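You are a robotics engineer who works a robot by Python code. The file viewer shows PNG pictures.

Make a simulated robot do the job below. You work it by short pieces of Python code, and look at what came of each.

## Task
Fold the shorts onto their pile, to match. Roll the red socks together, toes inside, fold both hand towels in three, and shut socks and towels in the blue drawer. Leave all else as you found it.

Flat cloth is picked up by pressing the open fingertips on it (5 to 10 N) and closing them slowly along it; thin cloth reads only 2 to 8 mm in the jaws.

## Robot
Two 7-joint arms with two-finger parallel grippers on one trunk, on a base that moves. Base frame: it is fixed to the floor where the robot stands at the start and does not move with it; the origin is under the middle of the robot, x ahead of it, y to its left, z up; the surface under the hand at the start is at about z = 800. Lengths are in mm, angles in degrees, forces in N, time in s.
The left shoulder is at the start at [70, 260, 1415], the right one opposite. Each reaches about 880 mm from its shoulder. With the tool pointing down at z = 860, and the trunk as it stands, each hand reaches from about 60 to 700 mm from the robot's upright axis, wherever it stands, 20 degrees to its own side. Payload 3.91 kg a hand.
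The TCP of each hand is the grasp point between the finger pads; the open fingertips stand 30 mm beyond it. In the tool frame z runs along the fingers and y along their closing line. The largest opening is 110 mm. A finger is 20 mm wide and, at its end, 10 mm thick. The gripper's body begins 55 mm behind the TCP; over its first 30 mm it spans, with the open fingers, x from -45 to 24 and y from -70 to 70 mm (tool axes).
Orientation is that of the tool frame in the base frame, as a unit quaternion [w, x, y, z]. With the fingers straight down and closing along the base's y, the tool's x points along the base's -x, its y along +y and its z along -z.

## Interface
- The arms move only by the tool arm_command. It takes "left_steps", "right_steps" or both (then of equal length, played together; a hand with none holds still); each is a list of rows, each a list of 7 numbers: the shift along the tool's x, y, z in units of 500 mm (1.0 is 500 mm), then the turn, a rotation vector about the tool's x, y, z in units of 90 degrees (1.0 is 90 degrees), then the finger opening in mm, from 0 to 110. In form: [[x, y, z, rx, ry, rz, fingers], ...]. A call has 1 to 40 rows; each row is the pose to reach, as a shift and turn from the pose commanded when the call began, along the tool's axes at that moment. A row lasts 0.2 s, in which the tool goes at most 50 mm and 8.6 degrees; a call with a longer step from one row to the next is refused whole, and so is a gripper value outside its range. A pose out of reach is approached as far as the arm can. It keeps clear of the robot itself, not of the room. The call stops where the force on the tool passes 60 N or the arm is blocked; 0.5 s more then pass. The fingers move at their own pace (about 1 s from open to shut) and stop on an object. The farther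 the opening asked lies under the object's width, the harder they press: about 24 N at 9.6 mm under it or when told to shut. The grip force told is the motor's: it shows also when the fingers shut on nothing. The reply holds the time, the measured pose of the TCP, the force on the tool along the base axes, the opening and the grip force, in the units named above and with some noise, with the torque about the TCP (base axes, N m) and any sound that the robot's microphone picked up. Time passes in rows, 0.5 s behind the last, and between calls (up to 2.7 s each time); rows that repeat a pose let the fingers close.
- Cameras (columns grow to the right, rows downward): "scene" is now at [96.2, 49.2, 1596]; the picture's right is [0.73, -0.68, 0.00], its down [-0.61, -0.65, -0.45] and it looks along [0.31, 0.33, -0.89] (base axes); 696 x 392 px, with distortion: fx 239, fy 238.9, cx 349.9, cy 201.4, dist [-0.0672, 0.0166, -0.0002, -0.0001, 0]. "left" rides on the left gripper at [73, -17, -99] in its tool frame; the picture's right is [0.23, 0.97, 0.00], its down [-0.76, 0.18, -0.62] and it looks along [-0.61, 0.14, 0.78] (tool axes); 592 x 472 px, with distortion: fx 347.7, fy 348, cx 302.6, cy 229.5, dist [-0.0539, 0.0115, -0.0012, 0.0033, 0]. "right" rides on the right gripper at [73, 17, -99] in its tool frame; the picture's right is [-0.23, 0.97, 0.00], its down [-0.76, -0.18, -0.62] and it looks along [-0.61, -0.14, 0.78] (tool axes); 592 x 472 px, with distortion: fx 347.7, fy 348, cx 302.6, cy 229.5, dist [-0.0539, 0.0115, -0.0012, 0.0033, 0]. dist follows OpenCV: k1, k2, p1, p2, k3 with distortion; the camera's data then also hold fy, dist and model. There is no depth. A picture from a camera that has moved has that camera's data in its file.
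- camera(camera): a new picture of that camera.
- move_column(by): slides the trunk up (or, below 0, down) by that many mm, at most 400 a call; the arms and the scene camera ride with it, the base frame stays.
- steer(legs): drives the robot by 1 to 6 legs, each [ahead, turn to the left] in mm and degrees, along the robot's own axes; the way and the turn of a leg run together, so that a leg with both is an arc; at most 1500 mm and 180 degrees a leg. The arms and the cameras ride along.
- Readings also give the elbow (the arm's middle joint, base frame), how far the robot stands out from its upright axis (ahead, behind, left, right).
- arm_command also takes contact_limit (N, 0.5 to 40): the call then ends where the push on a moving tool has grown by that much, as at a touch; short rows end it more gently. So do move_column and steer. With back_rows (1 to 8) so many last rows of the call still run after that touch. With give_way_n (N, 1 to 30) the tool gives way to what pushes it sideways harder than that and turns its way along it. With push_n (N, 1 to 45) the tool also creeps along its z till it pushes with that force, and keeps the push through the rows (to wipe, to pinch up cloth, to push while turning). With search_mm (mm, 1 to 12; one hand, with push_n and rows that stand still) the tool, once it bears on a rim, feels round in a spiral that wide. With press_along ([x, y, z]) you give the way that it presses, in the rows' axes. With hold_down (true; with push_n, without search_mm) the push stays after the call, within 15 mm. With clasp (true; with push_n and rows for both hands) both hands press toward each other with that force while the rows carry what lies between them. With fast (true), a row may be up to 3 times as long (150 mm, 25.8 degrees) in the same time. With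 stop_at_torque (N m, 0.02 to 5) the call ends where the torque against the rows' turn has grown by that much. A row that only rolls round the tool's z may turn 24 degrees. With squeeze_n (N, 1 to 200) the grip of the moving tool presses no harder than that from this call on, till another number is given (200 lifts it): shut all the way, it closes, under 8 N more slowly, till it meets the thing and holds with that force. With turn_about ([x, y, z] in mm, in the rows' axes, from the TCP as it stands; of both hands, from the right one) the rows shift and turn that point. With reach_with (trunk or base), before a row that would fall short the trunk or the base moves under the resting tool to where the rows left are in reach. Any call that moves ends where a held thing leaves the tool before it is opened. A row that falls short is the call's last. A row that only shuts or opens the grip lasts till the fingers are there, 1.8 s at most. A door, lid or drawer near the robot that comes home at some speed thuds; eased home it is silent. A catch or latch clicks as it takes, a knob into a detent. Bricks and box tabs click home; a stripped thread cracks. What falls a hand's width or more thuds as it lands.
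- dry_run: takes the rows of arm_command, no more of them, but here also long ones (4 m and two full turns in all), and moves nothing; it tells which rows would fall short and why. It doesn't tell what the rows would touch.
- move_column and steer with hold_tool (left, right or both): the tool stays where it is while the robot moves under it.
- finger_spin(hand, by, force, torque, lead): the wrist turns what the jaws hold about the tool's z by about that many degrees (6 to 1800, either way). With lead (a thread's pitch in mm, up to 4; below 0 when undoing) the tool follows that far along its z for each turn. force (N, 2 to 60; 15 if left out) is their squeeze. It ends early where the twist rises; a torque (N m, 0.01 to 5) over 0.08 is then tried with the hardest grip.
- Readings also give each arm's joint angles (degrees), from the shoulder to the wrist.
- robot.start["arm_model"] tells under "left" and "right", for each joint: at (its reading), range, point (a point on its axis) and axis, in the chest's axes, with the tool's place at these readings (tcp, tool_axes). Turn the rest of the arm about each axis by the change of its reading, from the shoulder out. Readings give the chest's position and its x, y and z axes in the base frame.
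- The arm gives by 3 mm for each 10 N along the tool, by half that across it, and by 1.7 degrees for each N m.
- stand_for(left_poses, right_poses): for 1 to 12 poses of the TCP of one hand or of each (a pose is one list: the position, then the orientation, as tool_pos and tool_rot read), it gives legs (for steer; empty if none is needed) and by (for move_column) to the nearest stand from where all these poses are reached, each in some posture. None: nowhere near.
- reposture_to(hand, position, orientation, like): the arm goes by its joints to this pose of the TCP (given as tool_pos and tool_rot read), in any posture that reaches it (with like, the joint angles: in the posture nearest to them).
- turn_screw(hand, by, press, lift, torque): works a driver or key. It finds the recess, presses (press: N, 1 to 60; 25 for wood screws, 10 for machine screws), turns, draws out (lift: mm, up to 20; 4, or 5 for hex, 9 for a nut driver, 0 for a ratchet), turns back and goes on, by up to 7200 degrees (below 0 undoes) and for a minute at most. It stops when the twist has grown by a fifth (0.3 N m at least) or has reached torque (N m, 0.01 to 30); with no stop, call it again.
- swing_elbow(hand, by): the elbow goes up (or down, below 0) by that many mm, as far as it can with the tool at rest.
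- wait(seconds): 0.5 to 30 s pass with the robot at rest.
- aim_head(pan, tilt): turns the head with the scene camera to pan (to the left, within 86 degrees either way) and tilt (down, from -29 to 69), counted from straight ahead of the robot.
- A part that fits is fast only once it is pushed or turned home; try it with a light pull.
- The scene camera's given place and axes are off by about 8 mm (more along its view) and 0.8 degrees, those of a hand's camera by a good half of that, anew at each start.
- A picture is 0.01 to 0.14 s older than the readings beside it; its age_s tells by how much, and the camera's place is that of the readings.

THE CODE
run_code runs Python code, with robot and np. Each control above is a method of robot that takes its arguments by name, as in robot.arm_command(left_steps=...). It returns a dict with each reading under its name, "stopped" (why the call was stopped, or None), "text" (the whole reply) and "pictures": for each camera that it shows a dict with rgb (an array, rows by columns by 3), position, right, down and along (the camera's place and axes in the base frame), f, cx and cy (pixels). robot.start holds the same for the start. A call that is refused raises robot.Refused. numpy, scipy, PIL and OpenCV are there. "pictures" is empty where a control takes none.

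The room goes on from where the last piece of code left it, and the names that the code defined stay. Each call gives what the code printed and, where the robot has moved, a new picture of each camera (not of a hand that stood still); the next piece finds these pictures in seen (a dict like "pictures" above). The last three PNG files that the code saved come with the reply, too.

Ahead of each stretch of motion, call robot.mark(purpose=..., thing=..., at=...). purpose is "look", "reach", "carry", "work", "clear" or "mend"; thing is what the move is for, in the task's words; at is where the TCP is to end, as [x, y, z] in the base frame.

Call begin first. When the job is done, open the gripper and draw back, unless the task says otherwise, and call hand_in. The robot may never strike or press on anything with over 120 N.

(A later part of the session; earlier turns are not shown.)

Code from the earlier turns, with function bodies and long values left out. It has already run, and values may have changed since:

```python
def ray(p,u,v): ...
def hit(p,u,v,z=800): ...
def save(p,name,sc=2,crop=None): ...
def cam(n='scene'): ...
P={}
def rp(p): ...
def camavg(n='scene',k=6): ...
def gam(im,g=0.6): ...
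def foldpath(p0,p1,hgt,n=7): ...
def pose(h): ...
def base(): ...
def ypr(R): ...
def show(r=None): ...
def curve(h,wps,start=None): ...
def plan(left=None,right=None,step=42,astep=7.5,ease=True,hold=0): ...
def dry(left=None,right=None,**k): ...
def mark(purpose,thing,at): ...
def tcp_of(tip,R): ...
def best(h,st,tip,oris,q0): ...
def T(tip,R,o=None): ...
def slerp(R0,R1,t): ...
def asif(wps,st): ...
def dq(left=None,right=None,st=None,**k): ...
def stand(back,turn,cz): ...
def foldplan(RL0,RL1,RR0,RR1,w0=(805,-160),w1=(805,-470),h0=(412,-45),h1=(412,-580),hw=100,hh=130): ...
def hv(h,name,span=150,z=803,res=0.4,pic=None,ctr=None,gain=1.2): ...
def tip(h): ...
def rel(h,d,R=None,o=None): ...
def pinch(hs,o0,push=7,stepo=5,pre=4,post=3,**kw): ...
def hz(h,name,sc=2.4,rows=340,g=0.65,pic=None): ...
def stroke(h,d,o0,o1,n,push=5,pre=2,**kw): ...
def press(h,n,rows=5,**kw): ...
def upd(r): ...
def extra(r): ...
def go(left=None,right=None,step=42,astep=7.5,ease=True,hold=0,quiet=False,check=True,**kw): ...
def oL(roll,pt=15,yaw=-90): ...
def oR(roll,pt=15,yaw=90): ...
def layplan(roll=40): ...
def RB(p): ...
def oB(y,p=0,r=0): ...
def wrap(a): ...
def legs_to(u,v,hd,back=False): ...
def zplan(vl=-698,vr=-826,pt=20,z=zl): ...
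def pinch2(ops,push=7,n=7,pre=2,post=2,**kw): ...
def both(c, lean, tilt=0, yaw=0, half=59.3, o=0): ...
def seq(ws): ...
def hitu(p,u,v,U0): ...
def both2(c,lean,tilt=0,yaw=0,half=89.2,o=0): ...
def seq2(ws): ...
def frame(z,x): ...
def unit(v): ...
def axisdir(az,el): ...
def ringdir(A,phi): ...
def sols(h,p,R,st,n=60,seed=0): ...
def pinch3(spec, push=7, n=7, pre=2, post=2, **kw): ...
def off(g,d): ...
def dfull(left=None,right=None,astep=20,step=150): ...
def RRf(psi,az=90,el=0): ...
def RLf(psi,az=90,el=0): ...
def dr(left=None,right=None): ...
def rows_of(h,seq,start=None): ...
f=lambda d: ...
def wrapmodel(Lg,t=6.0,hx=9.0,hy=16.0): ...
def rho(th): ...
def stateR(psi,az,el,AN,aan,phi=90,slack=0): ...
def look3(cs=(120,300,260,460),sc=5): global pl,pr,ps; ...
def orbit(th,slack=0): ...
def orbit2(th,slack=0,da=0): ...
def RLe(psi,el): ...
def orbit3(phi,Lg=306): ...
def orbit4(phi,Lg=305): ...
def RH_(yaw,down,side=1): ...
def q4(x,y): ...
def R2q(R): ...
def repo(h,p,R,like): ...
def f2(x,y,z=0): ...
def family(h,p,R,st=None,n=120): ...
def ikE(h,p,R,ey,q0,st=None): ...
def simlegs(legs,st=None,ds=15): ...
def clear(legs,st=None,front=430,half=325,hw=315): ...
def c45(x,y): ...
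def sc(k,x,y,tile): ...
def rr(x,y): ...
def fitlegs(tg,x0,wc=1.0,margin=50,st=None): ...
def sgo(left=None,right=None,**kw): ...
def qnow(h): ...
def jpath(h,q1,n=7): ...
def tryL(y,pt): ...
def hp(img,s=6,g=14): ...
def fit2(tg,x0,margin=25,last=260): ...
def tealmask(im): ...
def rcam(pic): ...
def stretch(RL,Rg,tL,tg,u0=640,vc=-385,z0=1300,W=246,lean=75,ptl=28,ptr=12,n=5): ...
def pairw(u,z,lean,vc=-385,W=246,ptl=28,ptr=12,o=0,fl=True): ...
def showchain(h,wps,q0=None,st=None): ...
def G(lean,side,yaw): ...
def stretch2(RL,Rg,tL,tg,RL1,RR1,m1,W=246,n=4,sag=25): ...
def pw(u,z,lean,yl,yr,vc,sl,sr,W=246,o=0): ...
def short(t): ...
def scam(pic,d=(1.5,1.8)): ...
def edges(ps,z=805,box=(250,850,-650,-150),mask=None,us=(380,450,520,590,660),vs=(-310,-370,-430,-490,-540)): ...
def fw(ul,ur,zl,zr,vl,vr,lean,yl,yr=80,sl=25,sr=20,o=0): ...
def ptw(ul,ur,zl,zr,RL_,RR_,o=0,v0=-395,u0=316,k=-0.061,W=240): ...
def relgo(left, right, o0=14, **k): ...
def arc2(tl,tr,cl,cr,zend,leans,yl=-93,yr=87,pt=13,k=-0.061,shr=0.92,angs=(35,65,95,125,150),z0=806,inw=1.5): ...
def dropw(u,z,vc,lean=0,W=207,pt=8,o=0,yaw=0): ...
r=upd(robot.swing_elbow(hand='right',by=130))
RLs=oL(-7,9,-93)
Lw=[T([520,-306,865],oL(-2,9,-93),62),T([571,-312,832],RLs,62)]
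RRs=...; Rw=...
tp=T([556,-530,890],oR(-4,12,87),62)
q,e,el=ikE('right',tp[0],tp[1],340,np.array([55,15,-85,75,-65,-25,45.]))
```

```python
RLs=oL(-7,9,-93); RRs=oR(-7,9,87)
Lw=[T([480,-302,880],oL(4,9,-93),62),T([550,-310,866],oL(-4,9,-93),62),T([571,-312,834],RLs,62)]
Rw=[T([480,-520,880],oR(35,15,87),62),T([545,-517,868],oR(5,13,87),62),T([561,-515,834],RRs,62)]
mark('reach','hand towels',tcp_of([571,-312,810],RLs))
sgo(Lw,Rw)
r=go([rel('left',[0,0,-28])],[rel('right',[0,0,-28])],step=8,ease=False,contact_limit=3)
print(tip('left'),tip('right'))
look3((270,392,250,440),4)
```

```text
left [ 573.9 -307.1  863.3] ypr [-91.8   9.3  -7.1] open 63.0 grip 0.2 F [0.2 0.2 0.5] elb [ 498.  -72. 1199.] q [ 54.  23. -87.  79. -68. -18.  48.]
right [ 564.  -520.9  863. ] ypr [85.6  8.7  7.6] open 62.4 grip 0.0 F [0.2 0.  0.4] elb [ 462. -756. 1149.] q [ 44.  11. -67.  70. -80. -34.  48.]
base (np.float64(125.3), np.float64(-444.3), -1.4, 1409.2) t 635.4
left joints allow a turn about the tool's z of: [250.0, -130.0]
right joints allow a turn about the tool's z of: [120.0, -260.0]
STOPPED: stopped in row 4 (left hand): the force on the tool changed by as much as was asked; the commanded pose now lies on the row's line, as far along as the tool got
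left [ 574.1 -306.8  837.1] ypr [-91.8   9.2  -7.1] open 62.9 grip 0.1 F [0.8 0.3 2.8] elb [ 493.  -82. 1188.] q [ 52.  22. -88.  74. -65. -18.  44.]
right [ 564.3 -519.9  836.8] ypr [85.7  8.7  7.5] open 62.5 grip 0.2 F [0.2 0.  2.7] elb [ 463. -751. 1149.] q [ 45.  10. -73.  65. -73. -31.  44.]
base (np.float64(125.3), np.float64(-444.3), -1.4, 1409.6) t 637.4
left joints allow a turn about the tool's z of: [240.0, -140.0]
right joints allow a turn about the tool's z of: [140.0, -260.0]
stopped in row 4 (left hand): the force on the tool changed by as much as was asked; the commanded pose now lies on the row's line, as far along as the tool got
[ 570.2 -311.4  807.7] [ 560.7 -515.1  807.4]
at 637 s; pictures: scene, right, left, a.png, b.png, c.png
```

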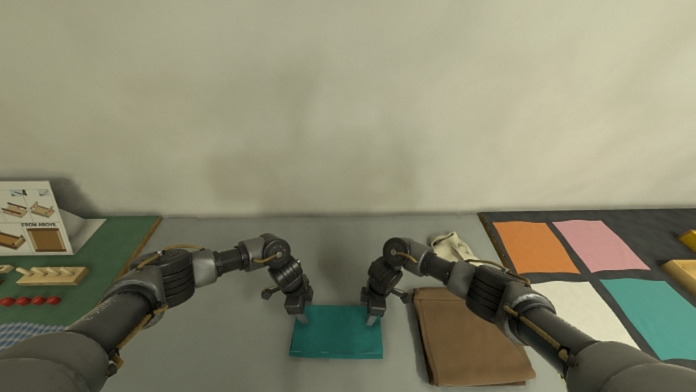

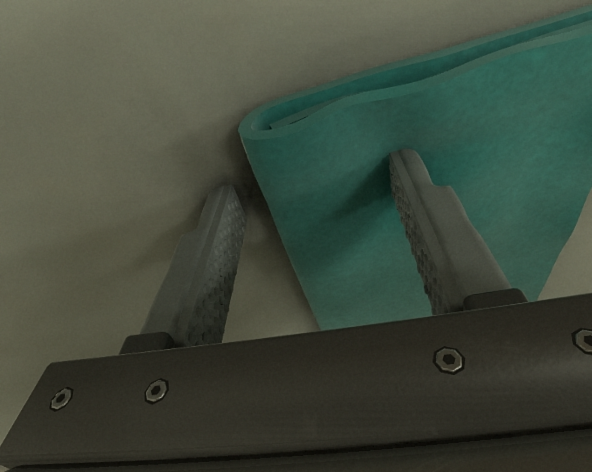

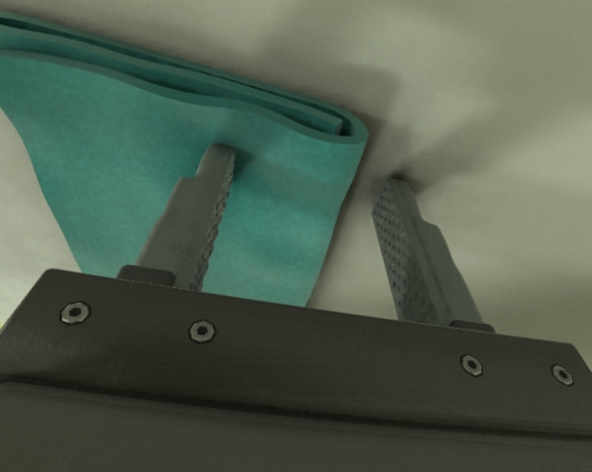

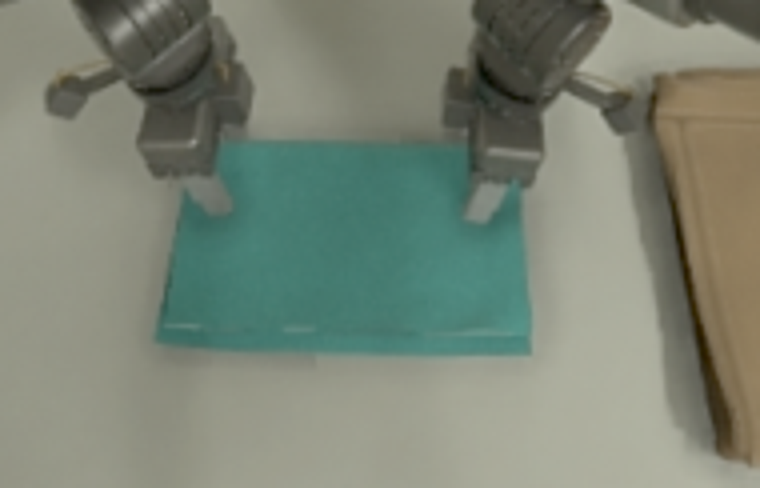

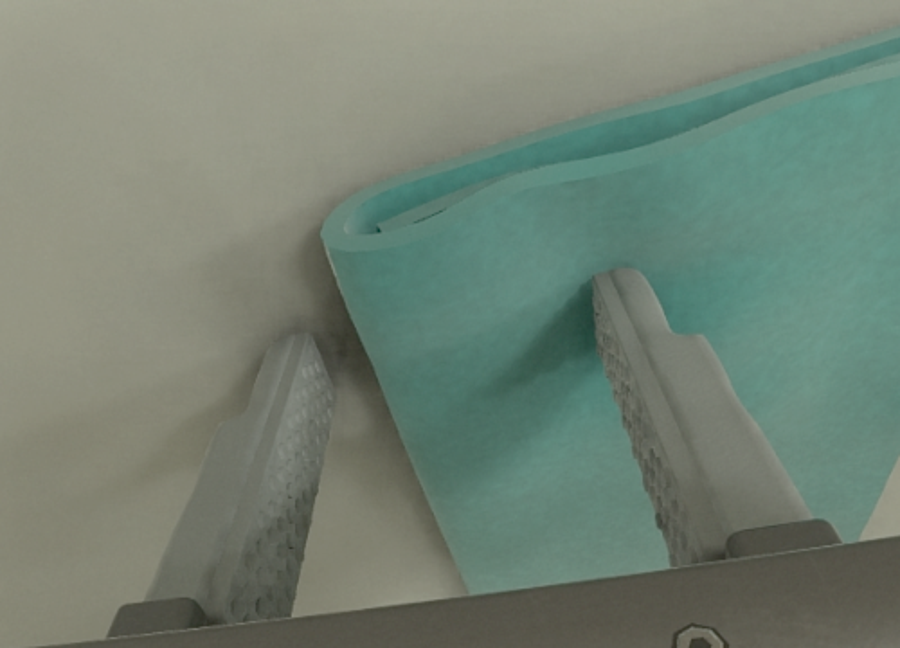

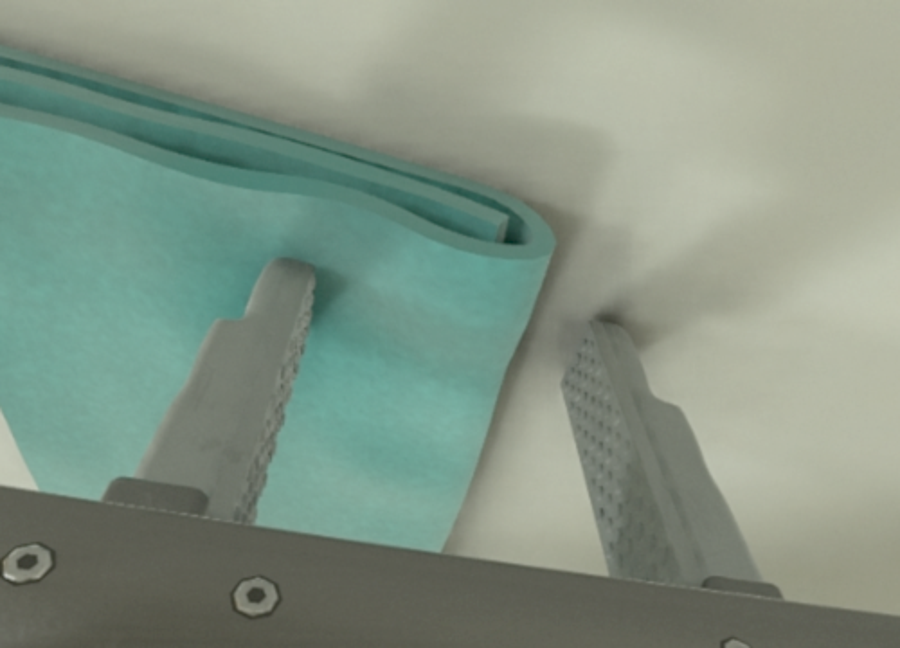

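```python
mark('reach','hand towels',pose('left')[0]+[-27,0,0])
r=pinch3({'left':(62,0,[-27,1,0]),'right':(62,0,[-27,1,0])},push=6,n=8,pre=1,post=2)
look3((270,392,250,440),4)
```

```text
left [ 549.6 -307.5  839.6] ypr [-91.6   9.4  -7.1] open 8.4 grip 19.7 F [ 2.  -1.6  6.7] elb [ 484.  -70. 1183.] q [ 51.  24. -88.  80. -65. -21.  47.]
right [ 538.3 -518.1  838.7] ypr [85.8  8.6  7.3] open 9.0 grip 24.2 F [2.  2.  5.7] elb [ 452. -761. 1140.] q [ 43.  12. -73.  72. -74. -34.  48.]
base (np.float64(125.3), np.float64(-444.3), -1.4, 1409.6) t 639.7
left_mean force: [2.59, -0.22, 6.33]
right_mean force: [1.27, 2.53, 5.34]
left joints allow a turn about the tool's z of: [240.0, -140.0]
right joints allow a turn about the tool's z of: [130.0, -260.0]
[array([ 545.8, -312.3,  810.2]), array([ 534.8, -513.4,  809.3])]
at 640 s; pictures: scene, right, left, a.png, b.png, c.png
```

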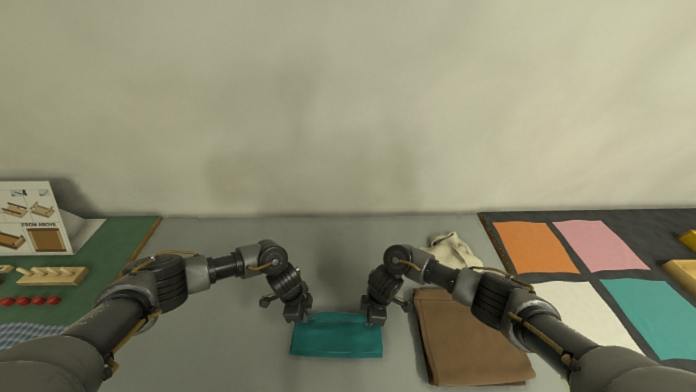

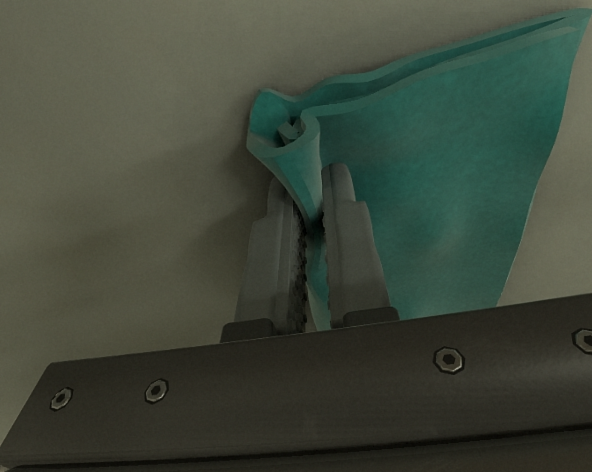

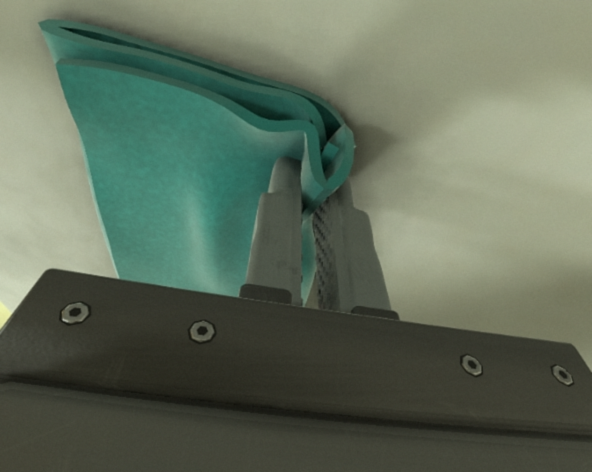

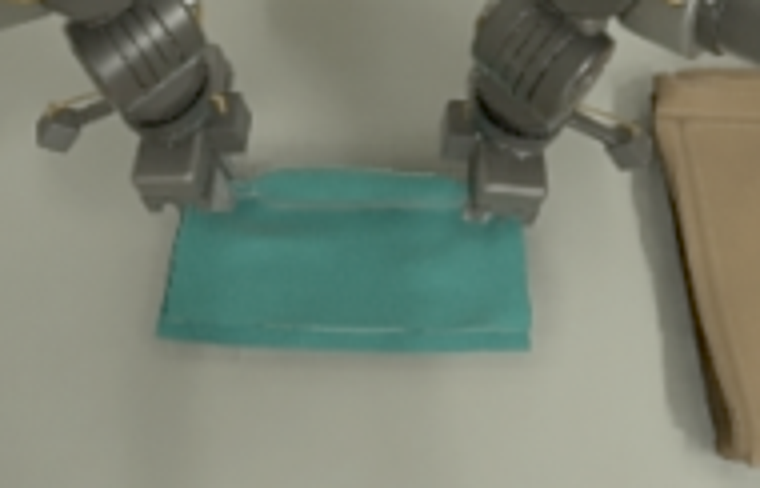

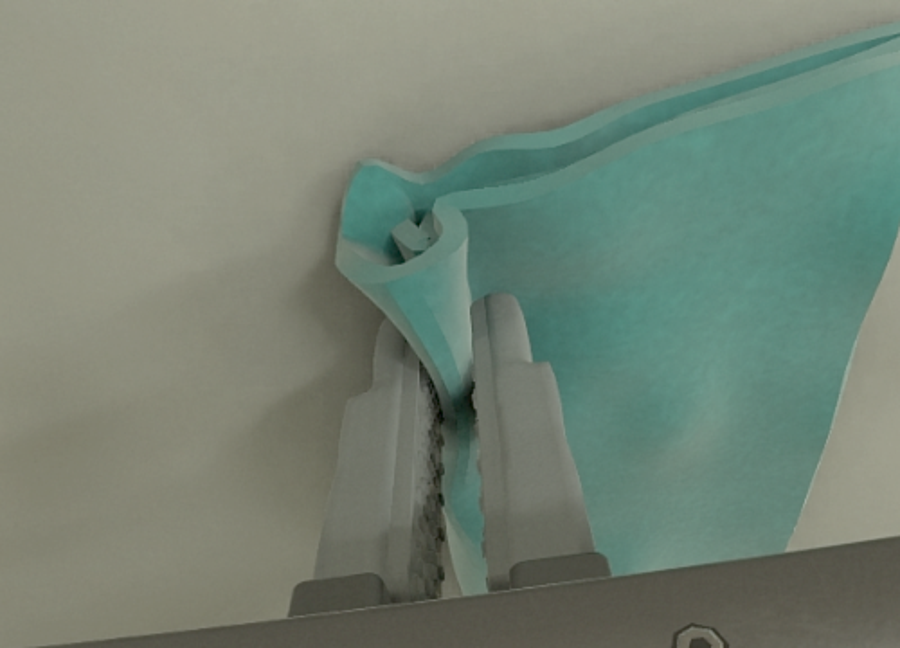

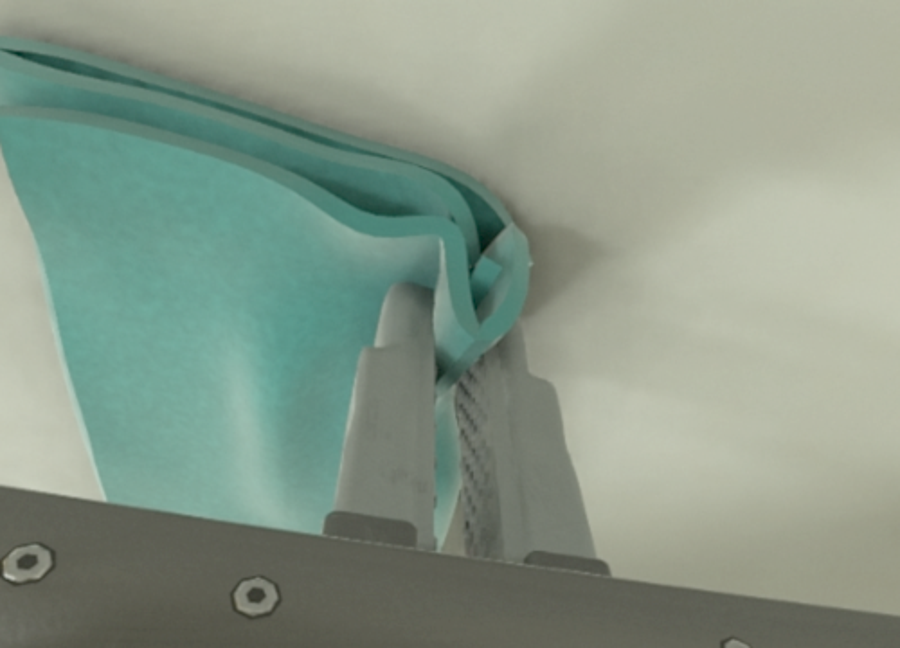

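```python
tl,tr=tip('left'),tip('right')
def lf(du,z,ln): return T([tl[0]+du,tl[1]-1,z],oL(ln,9,-93),0),T([tr[0]+du,tr[1]+1,z],oR(ln,9,87),0)
W_=[lf(-8,850,-4),lf(-25,915,4),lf(-15,985,14)]
print(short(dq([a for a,b in W_],[b for a,b in W_])))
legsD=[[-530.,-53.],[0,79.]]; print(clear(legsD))
mark('carry','hand towels',W_[-1][0][0])
sgo([a for a,b in W_],[b for a,b in W_],step=28)
look3((250,392,250,440),5)
```

```text
OK /6
({'foot1': 1052, 'foot3': 1328, 'seat': 983, 'footB': 843, 'footB2': 680, 'box': 3304, 'batt': 3024, 'bench': 2681, 'blackleg': 391, 'blackleg2': 1433, 'drawerR': -47, 'drawerL': 310, 'handle': 92, 'greenleg': 528, 'wstool': 1284, 'greenleg2': 1443, 'wstool2': 936, 'post1': 1585, 'post2': 1681, 'post3': 2557}, array([-327., -205.,   25.]))
left [ 523.  -307.5 1011.8] ypr [-95.1   8.1  13.8] open 7.8 grip 19.4 F [0.5 0.1 0.1] elb [ 544.  -47. 1319.] q [  76.   27. -107.  127.  -70.  -38.   92.]
right [ 511.2 -517.7 1011.2] ypr [ 88.9   9.5 -14. ] open 8.3 grip 24.6 F [ 0.6  0.3 -0.3] elb [ 560. -756. 1338.] q [  81.   11. -113.  122.  -69.  -37.  109.]
base (np.float64(125.3), np.float64(-444.3), -1.4, 1410.2) t 642.4
left joints allow a turn about the tool's z of: [260.0, -80.0]
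right joints allow a turn about the tool's z of: [60.0, -280.0]
at 644 s; pictures: scene, right, left, a.png, b.png, c.png
```

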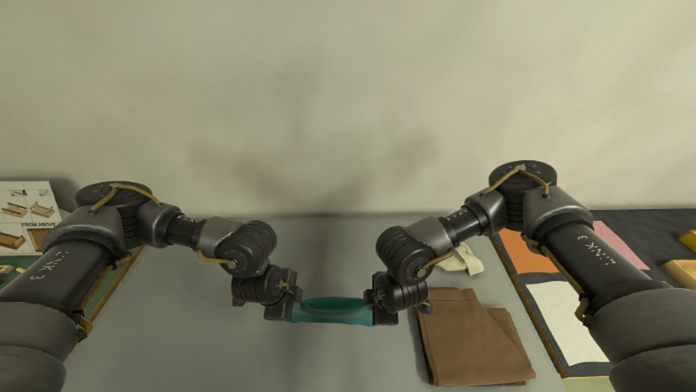

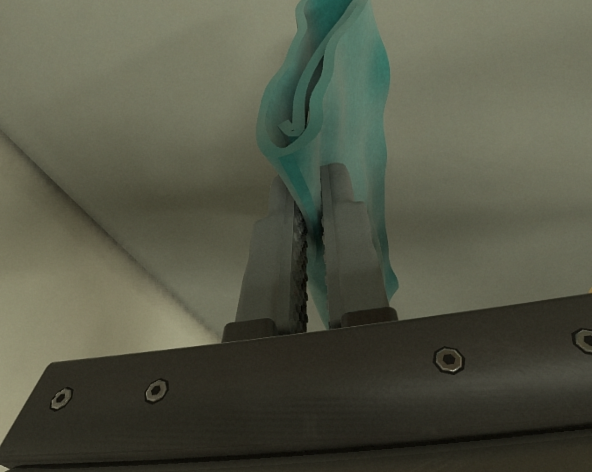

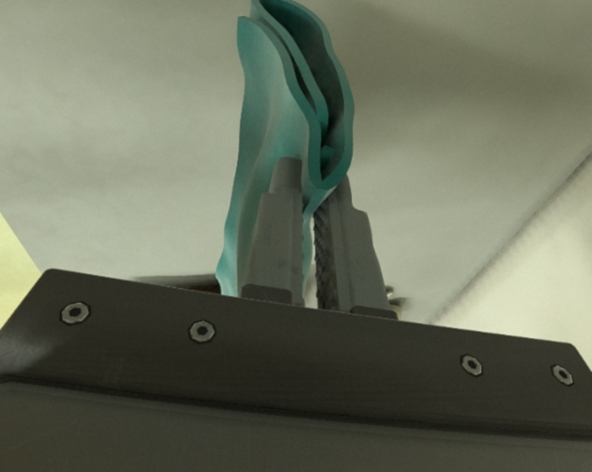

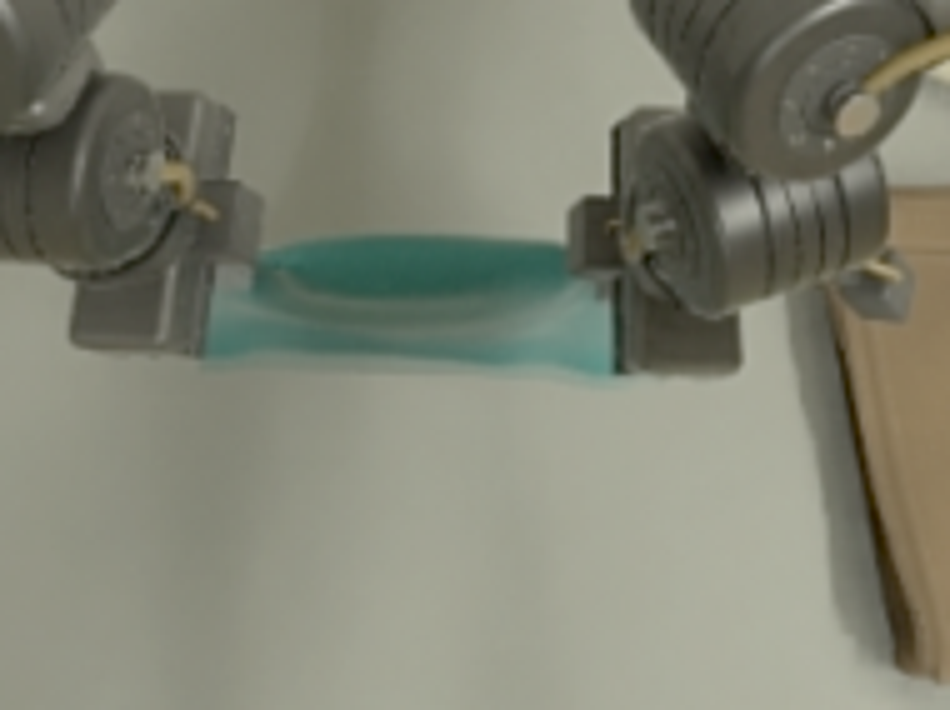

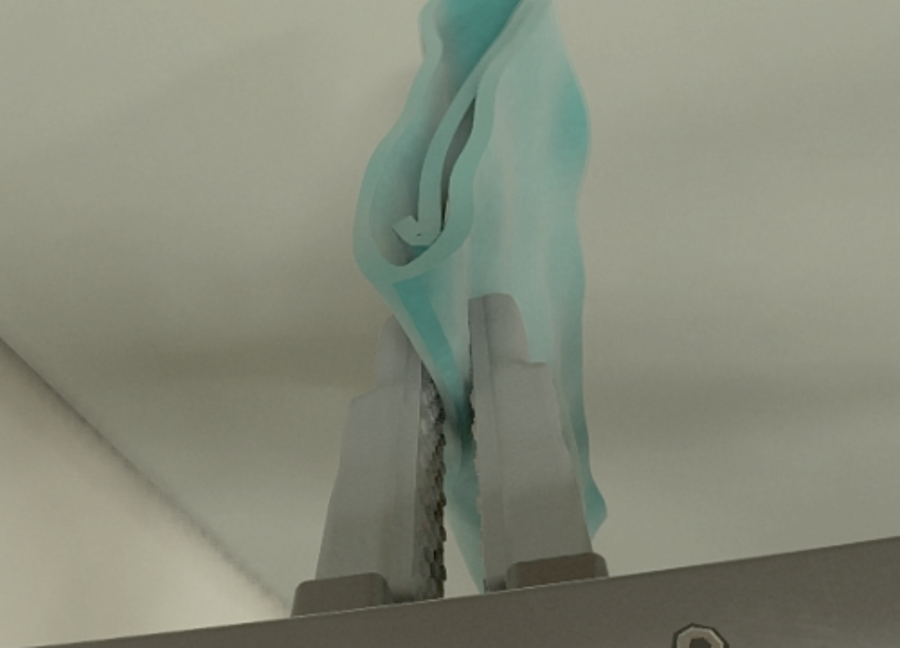

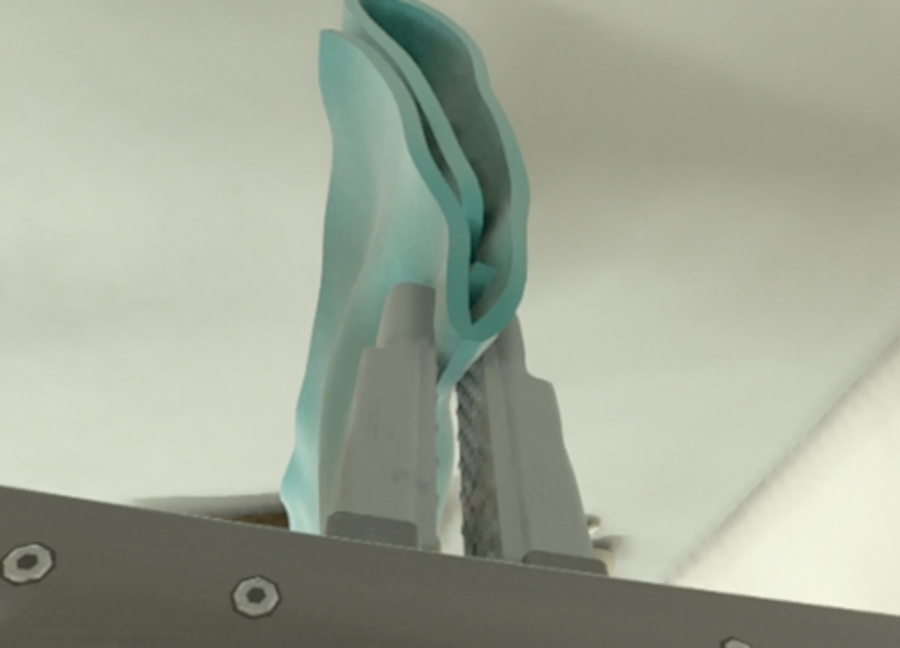

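```python
legsD=[[-190.,0.],[-305.,-60.],[0,92.]]; print(clear(legsD))
mark('carry','hand towels',[40,60,1010])
r=upd(robot.steer(legs=legsD)); show(r)
r=upd(robot.aim_head(pan=5,tilt=58))
P['s45']=camavg('scene',3); save(gam(P['s45']['rgb'],0.7),'a.png',2.4); print(tip('left'),tip('right'))
```

```text
({'foot1': 998, 'foot3': 1270, 'seat': 925, 'footB': 785, 'footB2': 624, 'box': 3249, 'batt': 2966, 'bench': 2627, 'blackleg': 391, 'blackleg2': 1433, 'drawerR': 8, 'drawerL': 380, 'handle': 154, 'greenleg': 567, 'wstool': 1255, 'greenleg2': 1518, 'wstool2': 980, 'post1': 1527, 'post2': 1606, 'post3': 2491}, array([-313., -288.,   31.]))
left [ -40.4   30.4 1012.1] ypr [-63.6   7.7  13.9] open 7.7 grip 18.0 F [0.3 0.2 0.1] elb [-155.  262. 1320.] q [  76.   27. -107.  127.  -71.  -38.   93.]
right [  59.4 -154.3 1011.4] ypr [120.5   9.6 -14. ] open 8.3 grip 24.2 F [ 0.4  0.8 -0.6] elb [ 226. -334. 1337.] q [  81.   11. -113.  122.  -69.  -37.  109.]
base (np.float64(-306.3), np.float64(-290.0), 30.4, 1410.2) t 652.5
[-32.3  30.7 983. ] [  63.  -145.9  982.8]
at 654 s; pictures: scene, right, left, a.png
```

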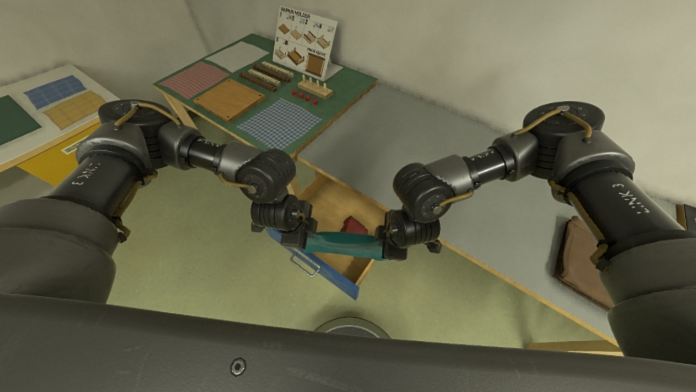

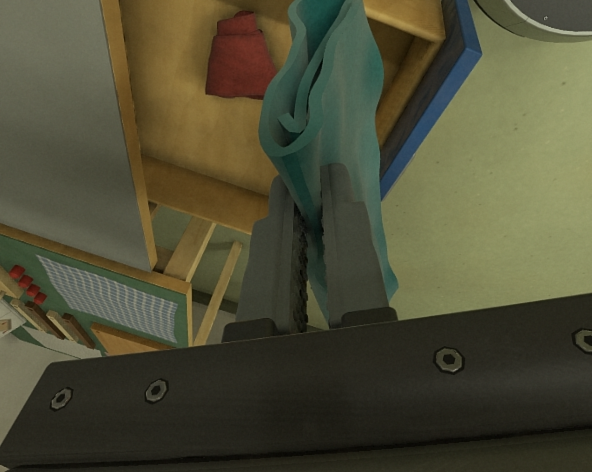

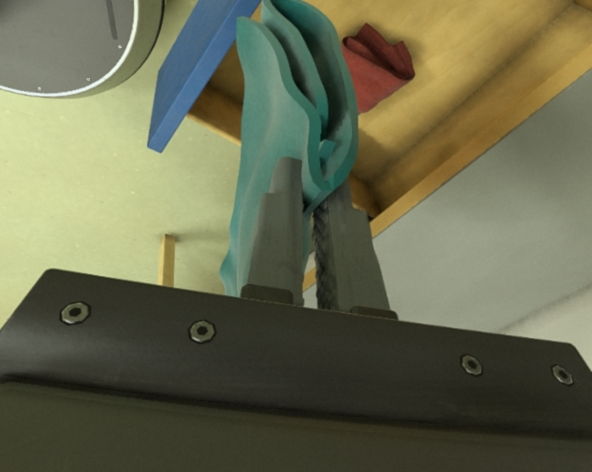

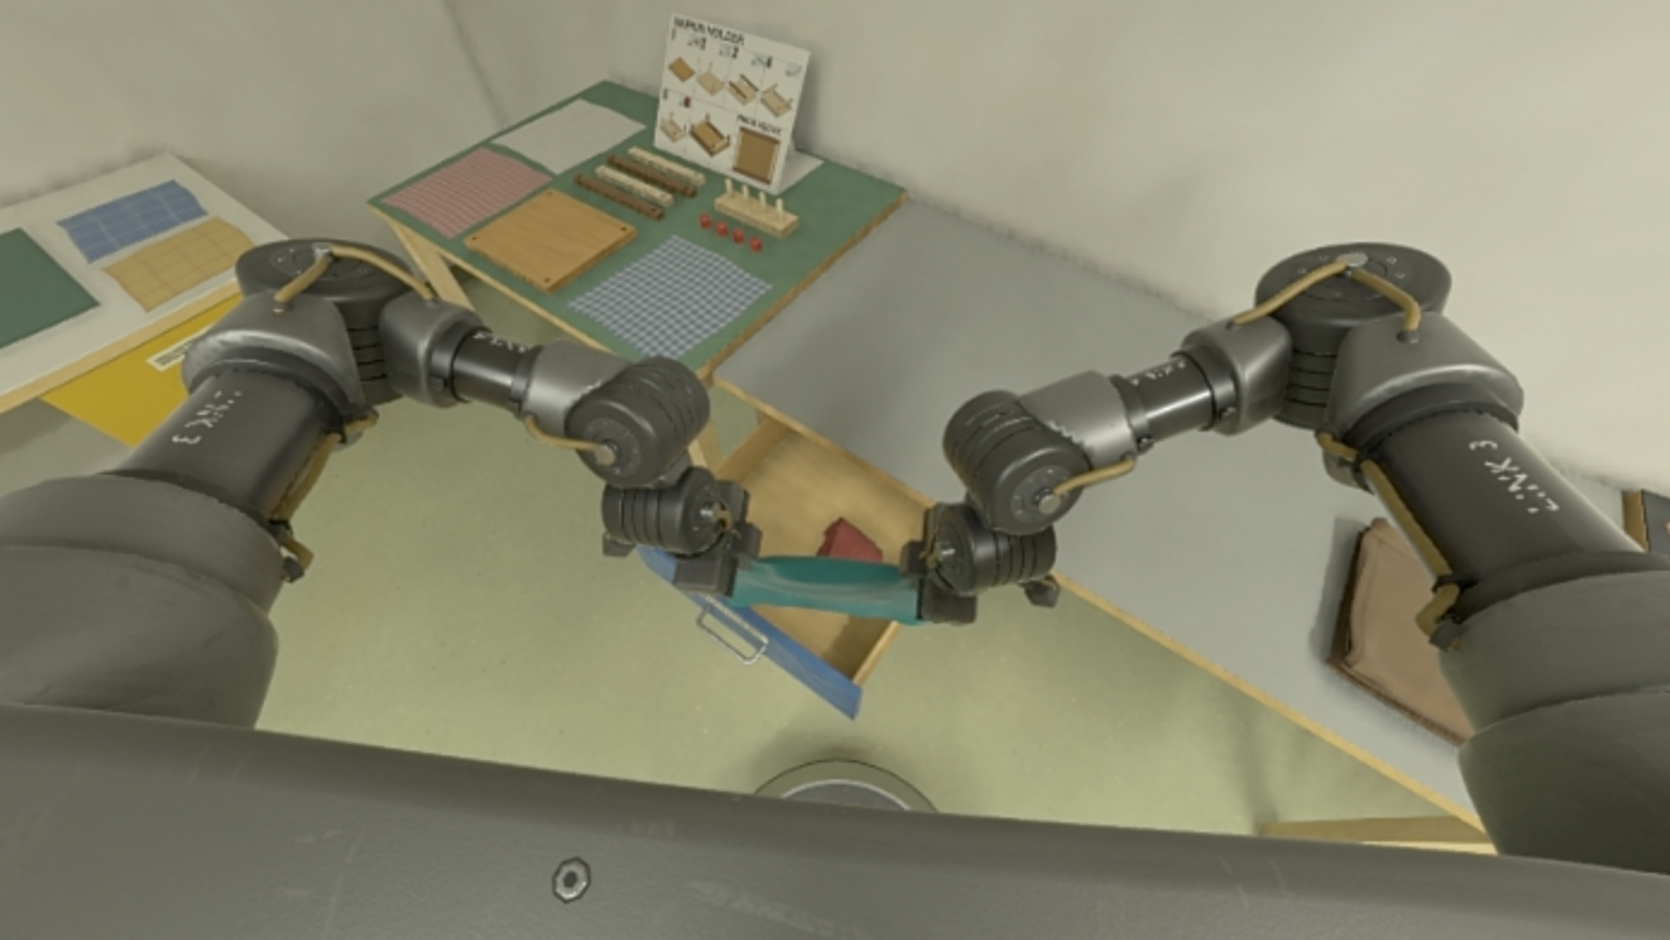

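```python
pr=cam('right'); pl=cam('left'); R_=rcam(pr); L_=rp(pl)
print('panel R',[hit(R_,*p,z=765).round() for p in[(468,54),(481,52),(381,190),(384,199)]])
print('panel L',[hit(L_,*p,z=765).round() for p in[(148,146),(162,152),(225,0)]])
print('socks',[hit(R_,*p,z=625).round() for p in[(206,94),(268,99),(277,75),(250,10)]],[hit(L_,*p,z=625).round() for p in[(342,40),(365,23),(414,75)]])
print('left wall',[hit(R_,*p,z=728).round() for p in[(152,203),(245,233)]],'table edge',hit(R_,125,130,801).round(),hit(L_,480,150,801).round())
def dw(u,z,vc,lean,o=0,W=201,pt=9): return T([u,vc+W/2,z],oL(lean,pt,-90),o),T([u,vc-W/2,z],oR(lean,pt,90),o)
VC=115
A=[dw(12,975,VC,8)]
print(short(dq([a for a,b in A],[b for a,b in A])))
stD=(base()[0],base()[1],base()[2],base()[3]-210)
B=[dw(5,735,VC,0),dw(22,700,VC,-6),dw(55,668,VC,-10),dw(92,632,VC,-14),dw(120,636,VC,-10,50),dw(120,800,VC,0,50)]
print(short(dq([a for a,b in A]+asif([a for a,b in B],stD),[b for a,b in A]+asif([b for a,b in B],stD))))
```

```text
panel R [array([ -37., -140.,  765.]), array([ -46., -145.,  765.]), array([-39.,  36., 765.]), array([-48.,  49., 765.])]
panel L [array([ -45., -138.,  765.]), array([ -30., -137.,  765.]), array([-54.,  25., 765.])]
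socks [array([237.,  91., 625.]), array([140.,  63., 625.]), array([135.,  21., 625.]), array([186., -51., 625.])] [array([118.,  52., 625.]), array([128.,  86., 625.]), array([245.,  86., 625.])]
left wall [array([290., 270., 728.]), array([117., 269., 728.])] table edge [267.  42. 801.] [261.  85. 801.]
OK /6
left  11, 12 (row 11: joint 3 at its end ;  36.0 mm and 1.0 ) /16
at 654 s; pictures: scene
```

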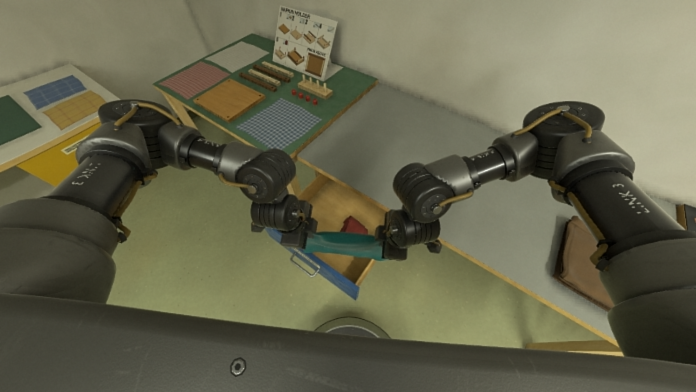

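```python
print('floor/left wall',[hit(R_,*p,z=608).round() for p in[(142,157),(265,197)]])
VC=105
A=[dw(16,990,VC,8)]
for dz in(235,255):
    stD=(base()[0],base()[1],base()[2],base()[3]-dz)
    B=[dw(16,990-dz,VC,8),dw(-8,728,VC,0),dw(16,698,VC,-5),dw(50,668,VC,-8),dw(88,633,VC,-9),dw(112,644,VC,-6,36),dw(112,800,VC,0,40)]
    print(dz,short(dq([a for a,b in A]+asif([a for a,b in B],stD),[b for a,b in A]+asif([b for a,b in B],stD))))
```

```text
floor/left wall [array([371., 299., 608.]), array([108., 297., 608.])]
235 OK /16
255 OK /16
at 654 s; pictures: scene
```

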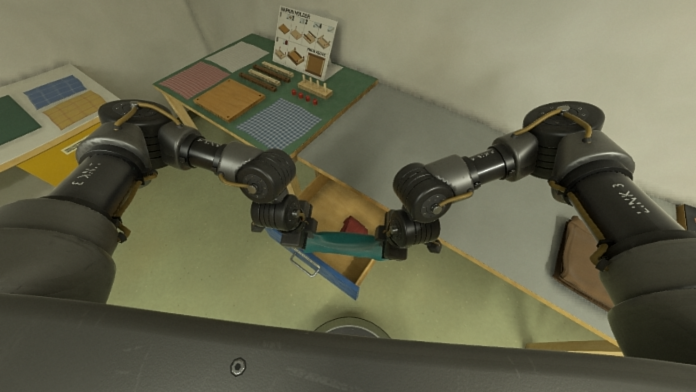

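```python
mark('carry','hand towels',tcp_of([88,VC+100,633],oL(-9,9)))
sgo([a for a,b in A],[b for a,b in A],step=30,astep=5,quiet=True)
r=upd(robot.move_column(by=-240)); show(r); print(tip('left'),tip('right'))
look3((170,360,230,450),5)
```

```text
left [ 11.4 209.9 780.7] ypr [-91.3   8.9   8.2] open 7.7 grip 18.4 F [0.3 0.3 0.1] elb [-236.  317. 1121.] q [  82.   42. -104.   94.  -60.   -2.   20.]
right [ 11.1  -0.4 780.4] ypr [91.4  9.  -8.2] open 8.2 grip 23.9 F [ 0.4  1.5 -0.4] elb [ 131. -200. 1114.] q [  82.  -14. -109.   90.  -72.  -20.  133.]
base (np.float64(-306.3), np.float64(-290.1), 30.4, 1172.9) t 660.3
[ 15.6 205.2 751.4] [ 15.3   4.4 751.1]
at 661 s; pictures: scene, right, left, a.png, b.png, c.png
```

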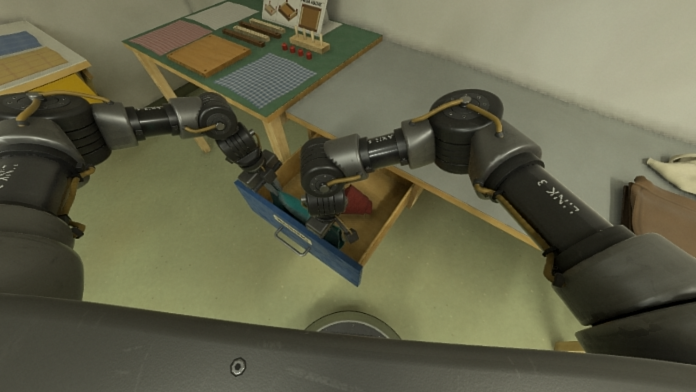

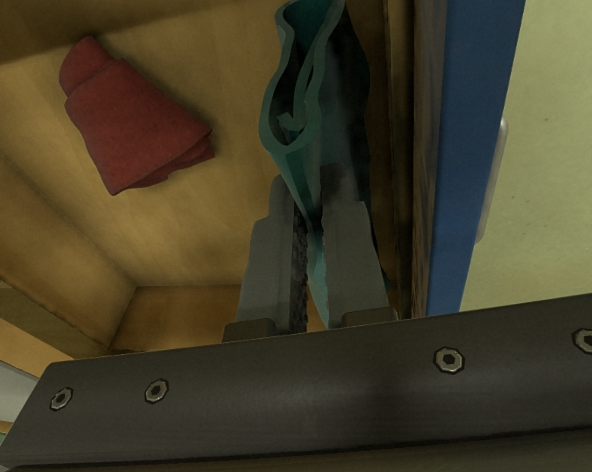

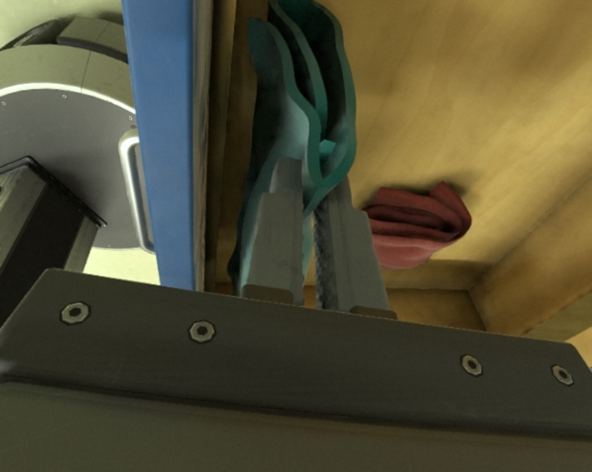

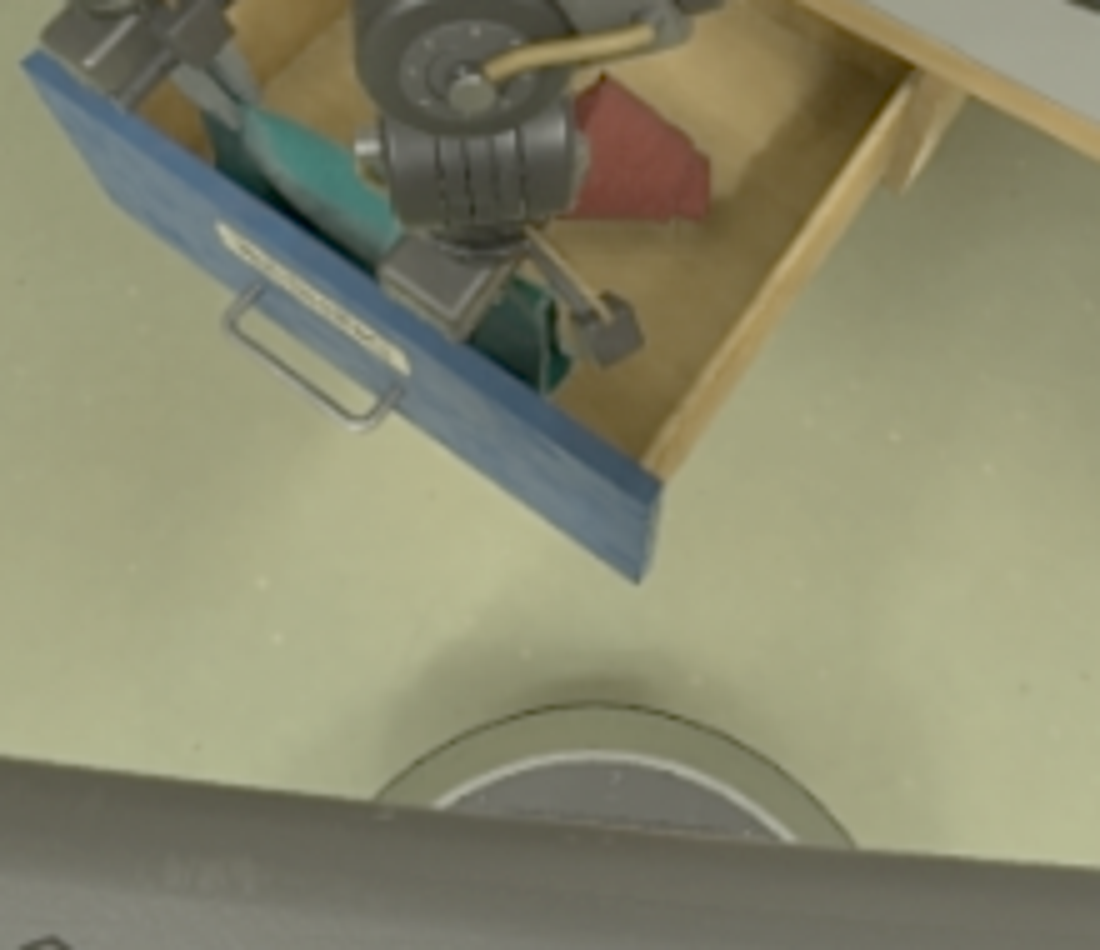

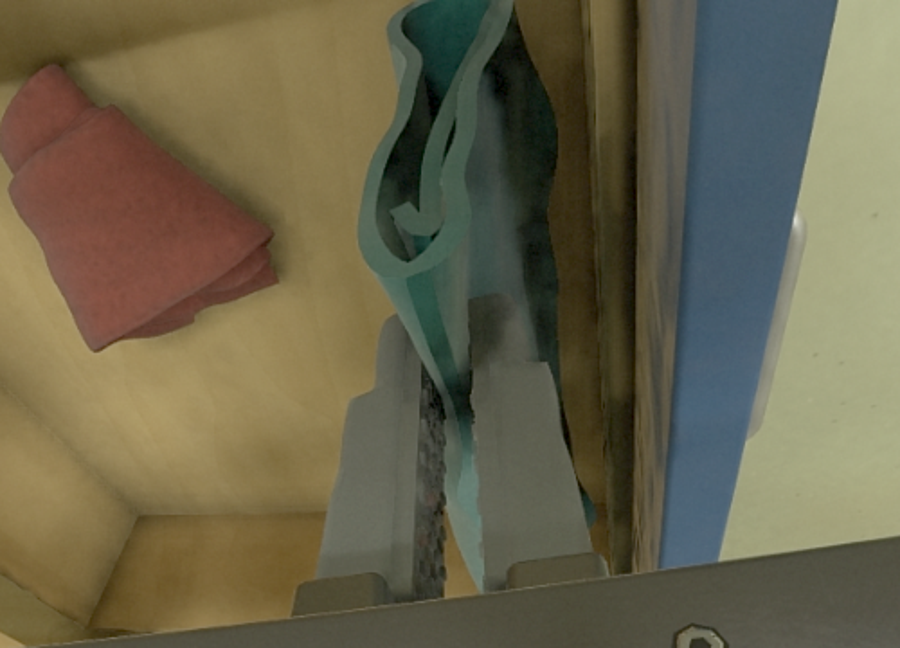

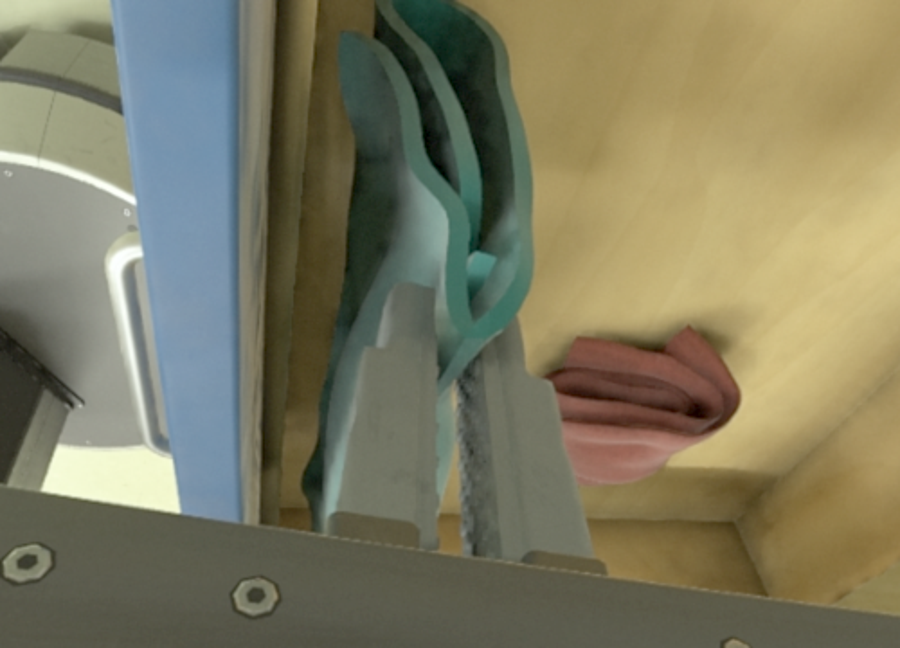

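```python
R_=rcam(pr); L_=rp(pl)
print('R floor/wall',hit(R_,388,100,608).round(),'wall top in',hit(R_,390,100,728).round(),'wall top out',hit(R_,412,100,728).round(),'panel top in',hit(R_,442,100,765).round(),hit(R_,503,100,765).round())
print('L floor/wall',hit(L_,229,100,608).round(),'wall top in',hit(L_,228,100,728).round(),hit(L_,210,100,728).round(),'panel top',hit(L_,194,100,765).round(),hit(L_,133,100,765).round())
print('socks',[hit(R_,*p,z=625).round() for p in[(212,130),(214,155),(125,62),(113,195)]])
# lower corners of the packet lie near v=VC+-138
def hitv(p,x,y,V):
    d=ray(p,x,y);o=p['position'];return o+d*(V-o[1])/d[1]
print('left end flap corner',hitv(L_,252,19,VC+135).round(),'seen from right',hitv(R_,391,338,VC+135).round(),' right end fold',hitv(R_,281,10,VC-138).round())
save(gam(pr['rgb'],0.4)[0:340,250:480],'a.png',3.5); save(gam(pl['rgb'],0.4)[0:320,150:380],'b.png',3.5)
```

```text
R floor/wall [-21.  49. 608.] wall top in [-18. -18. 728.] wall top out [-26. -16. 728.] panel top in [-30. -36. 765.] [-46. -34. 765.]
L floor/wall [-17. 159. 608.] wall top in [-18. 225. 728.] [-25. 224. 728.] panel top [-27. 243. 765.] [-45. 241. 765.]
socks [array([116.,  42., 625.]), array([125.,  65., 625.]), array([157., -22., 625.]), array([252.,  95., 625.])]
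left end flap corner [-10. 240. 675.] seen from right [-10. 240. 709.]  right end fold [ 36. -33. 636.]
at 661 s; pictures: a.png, b.png
```

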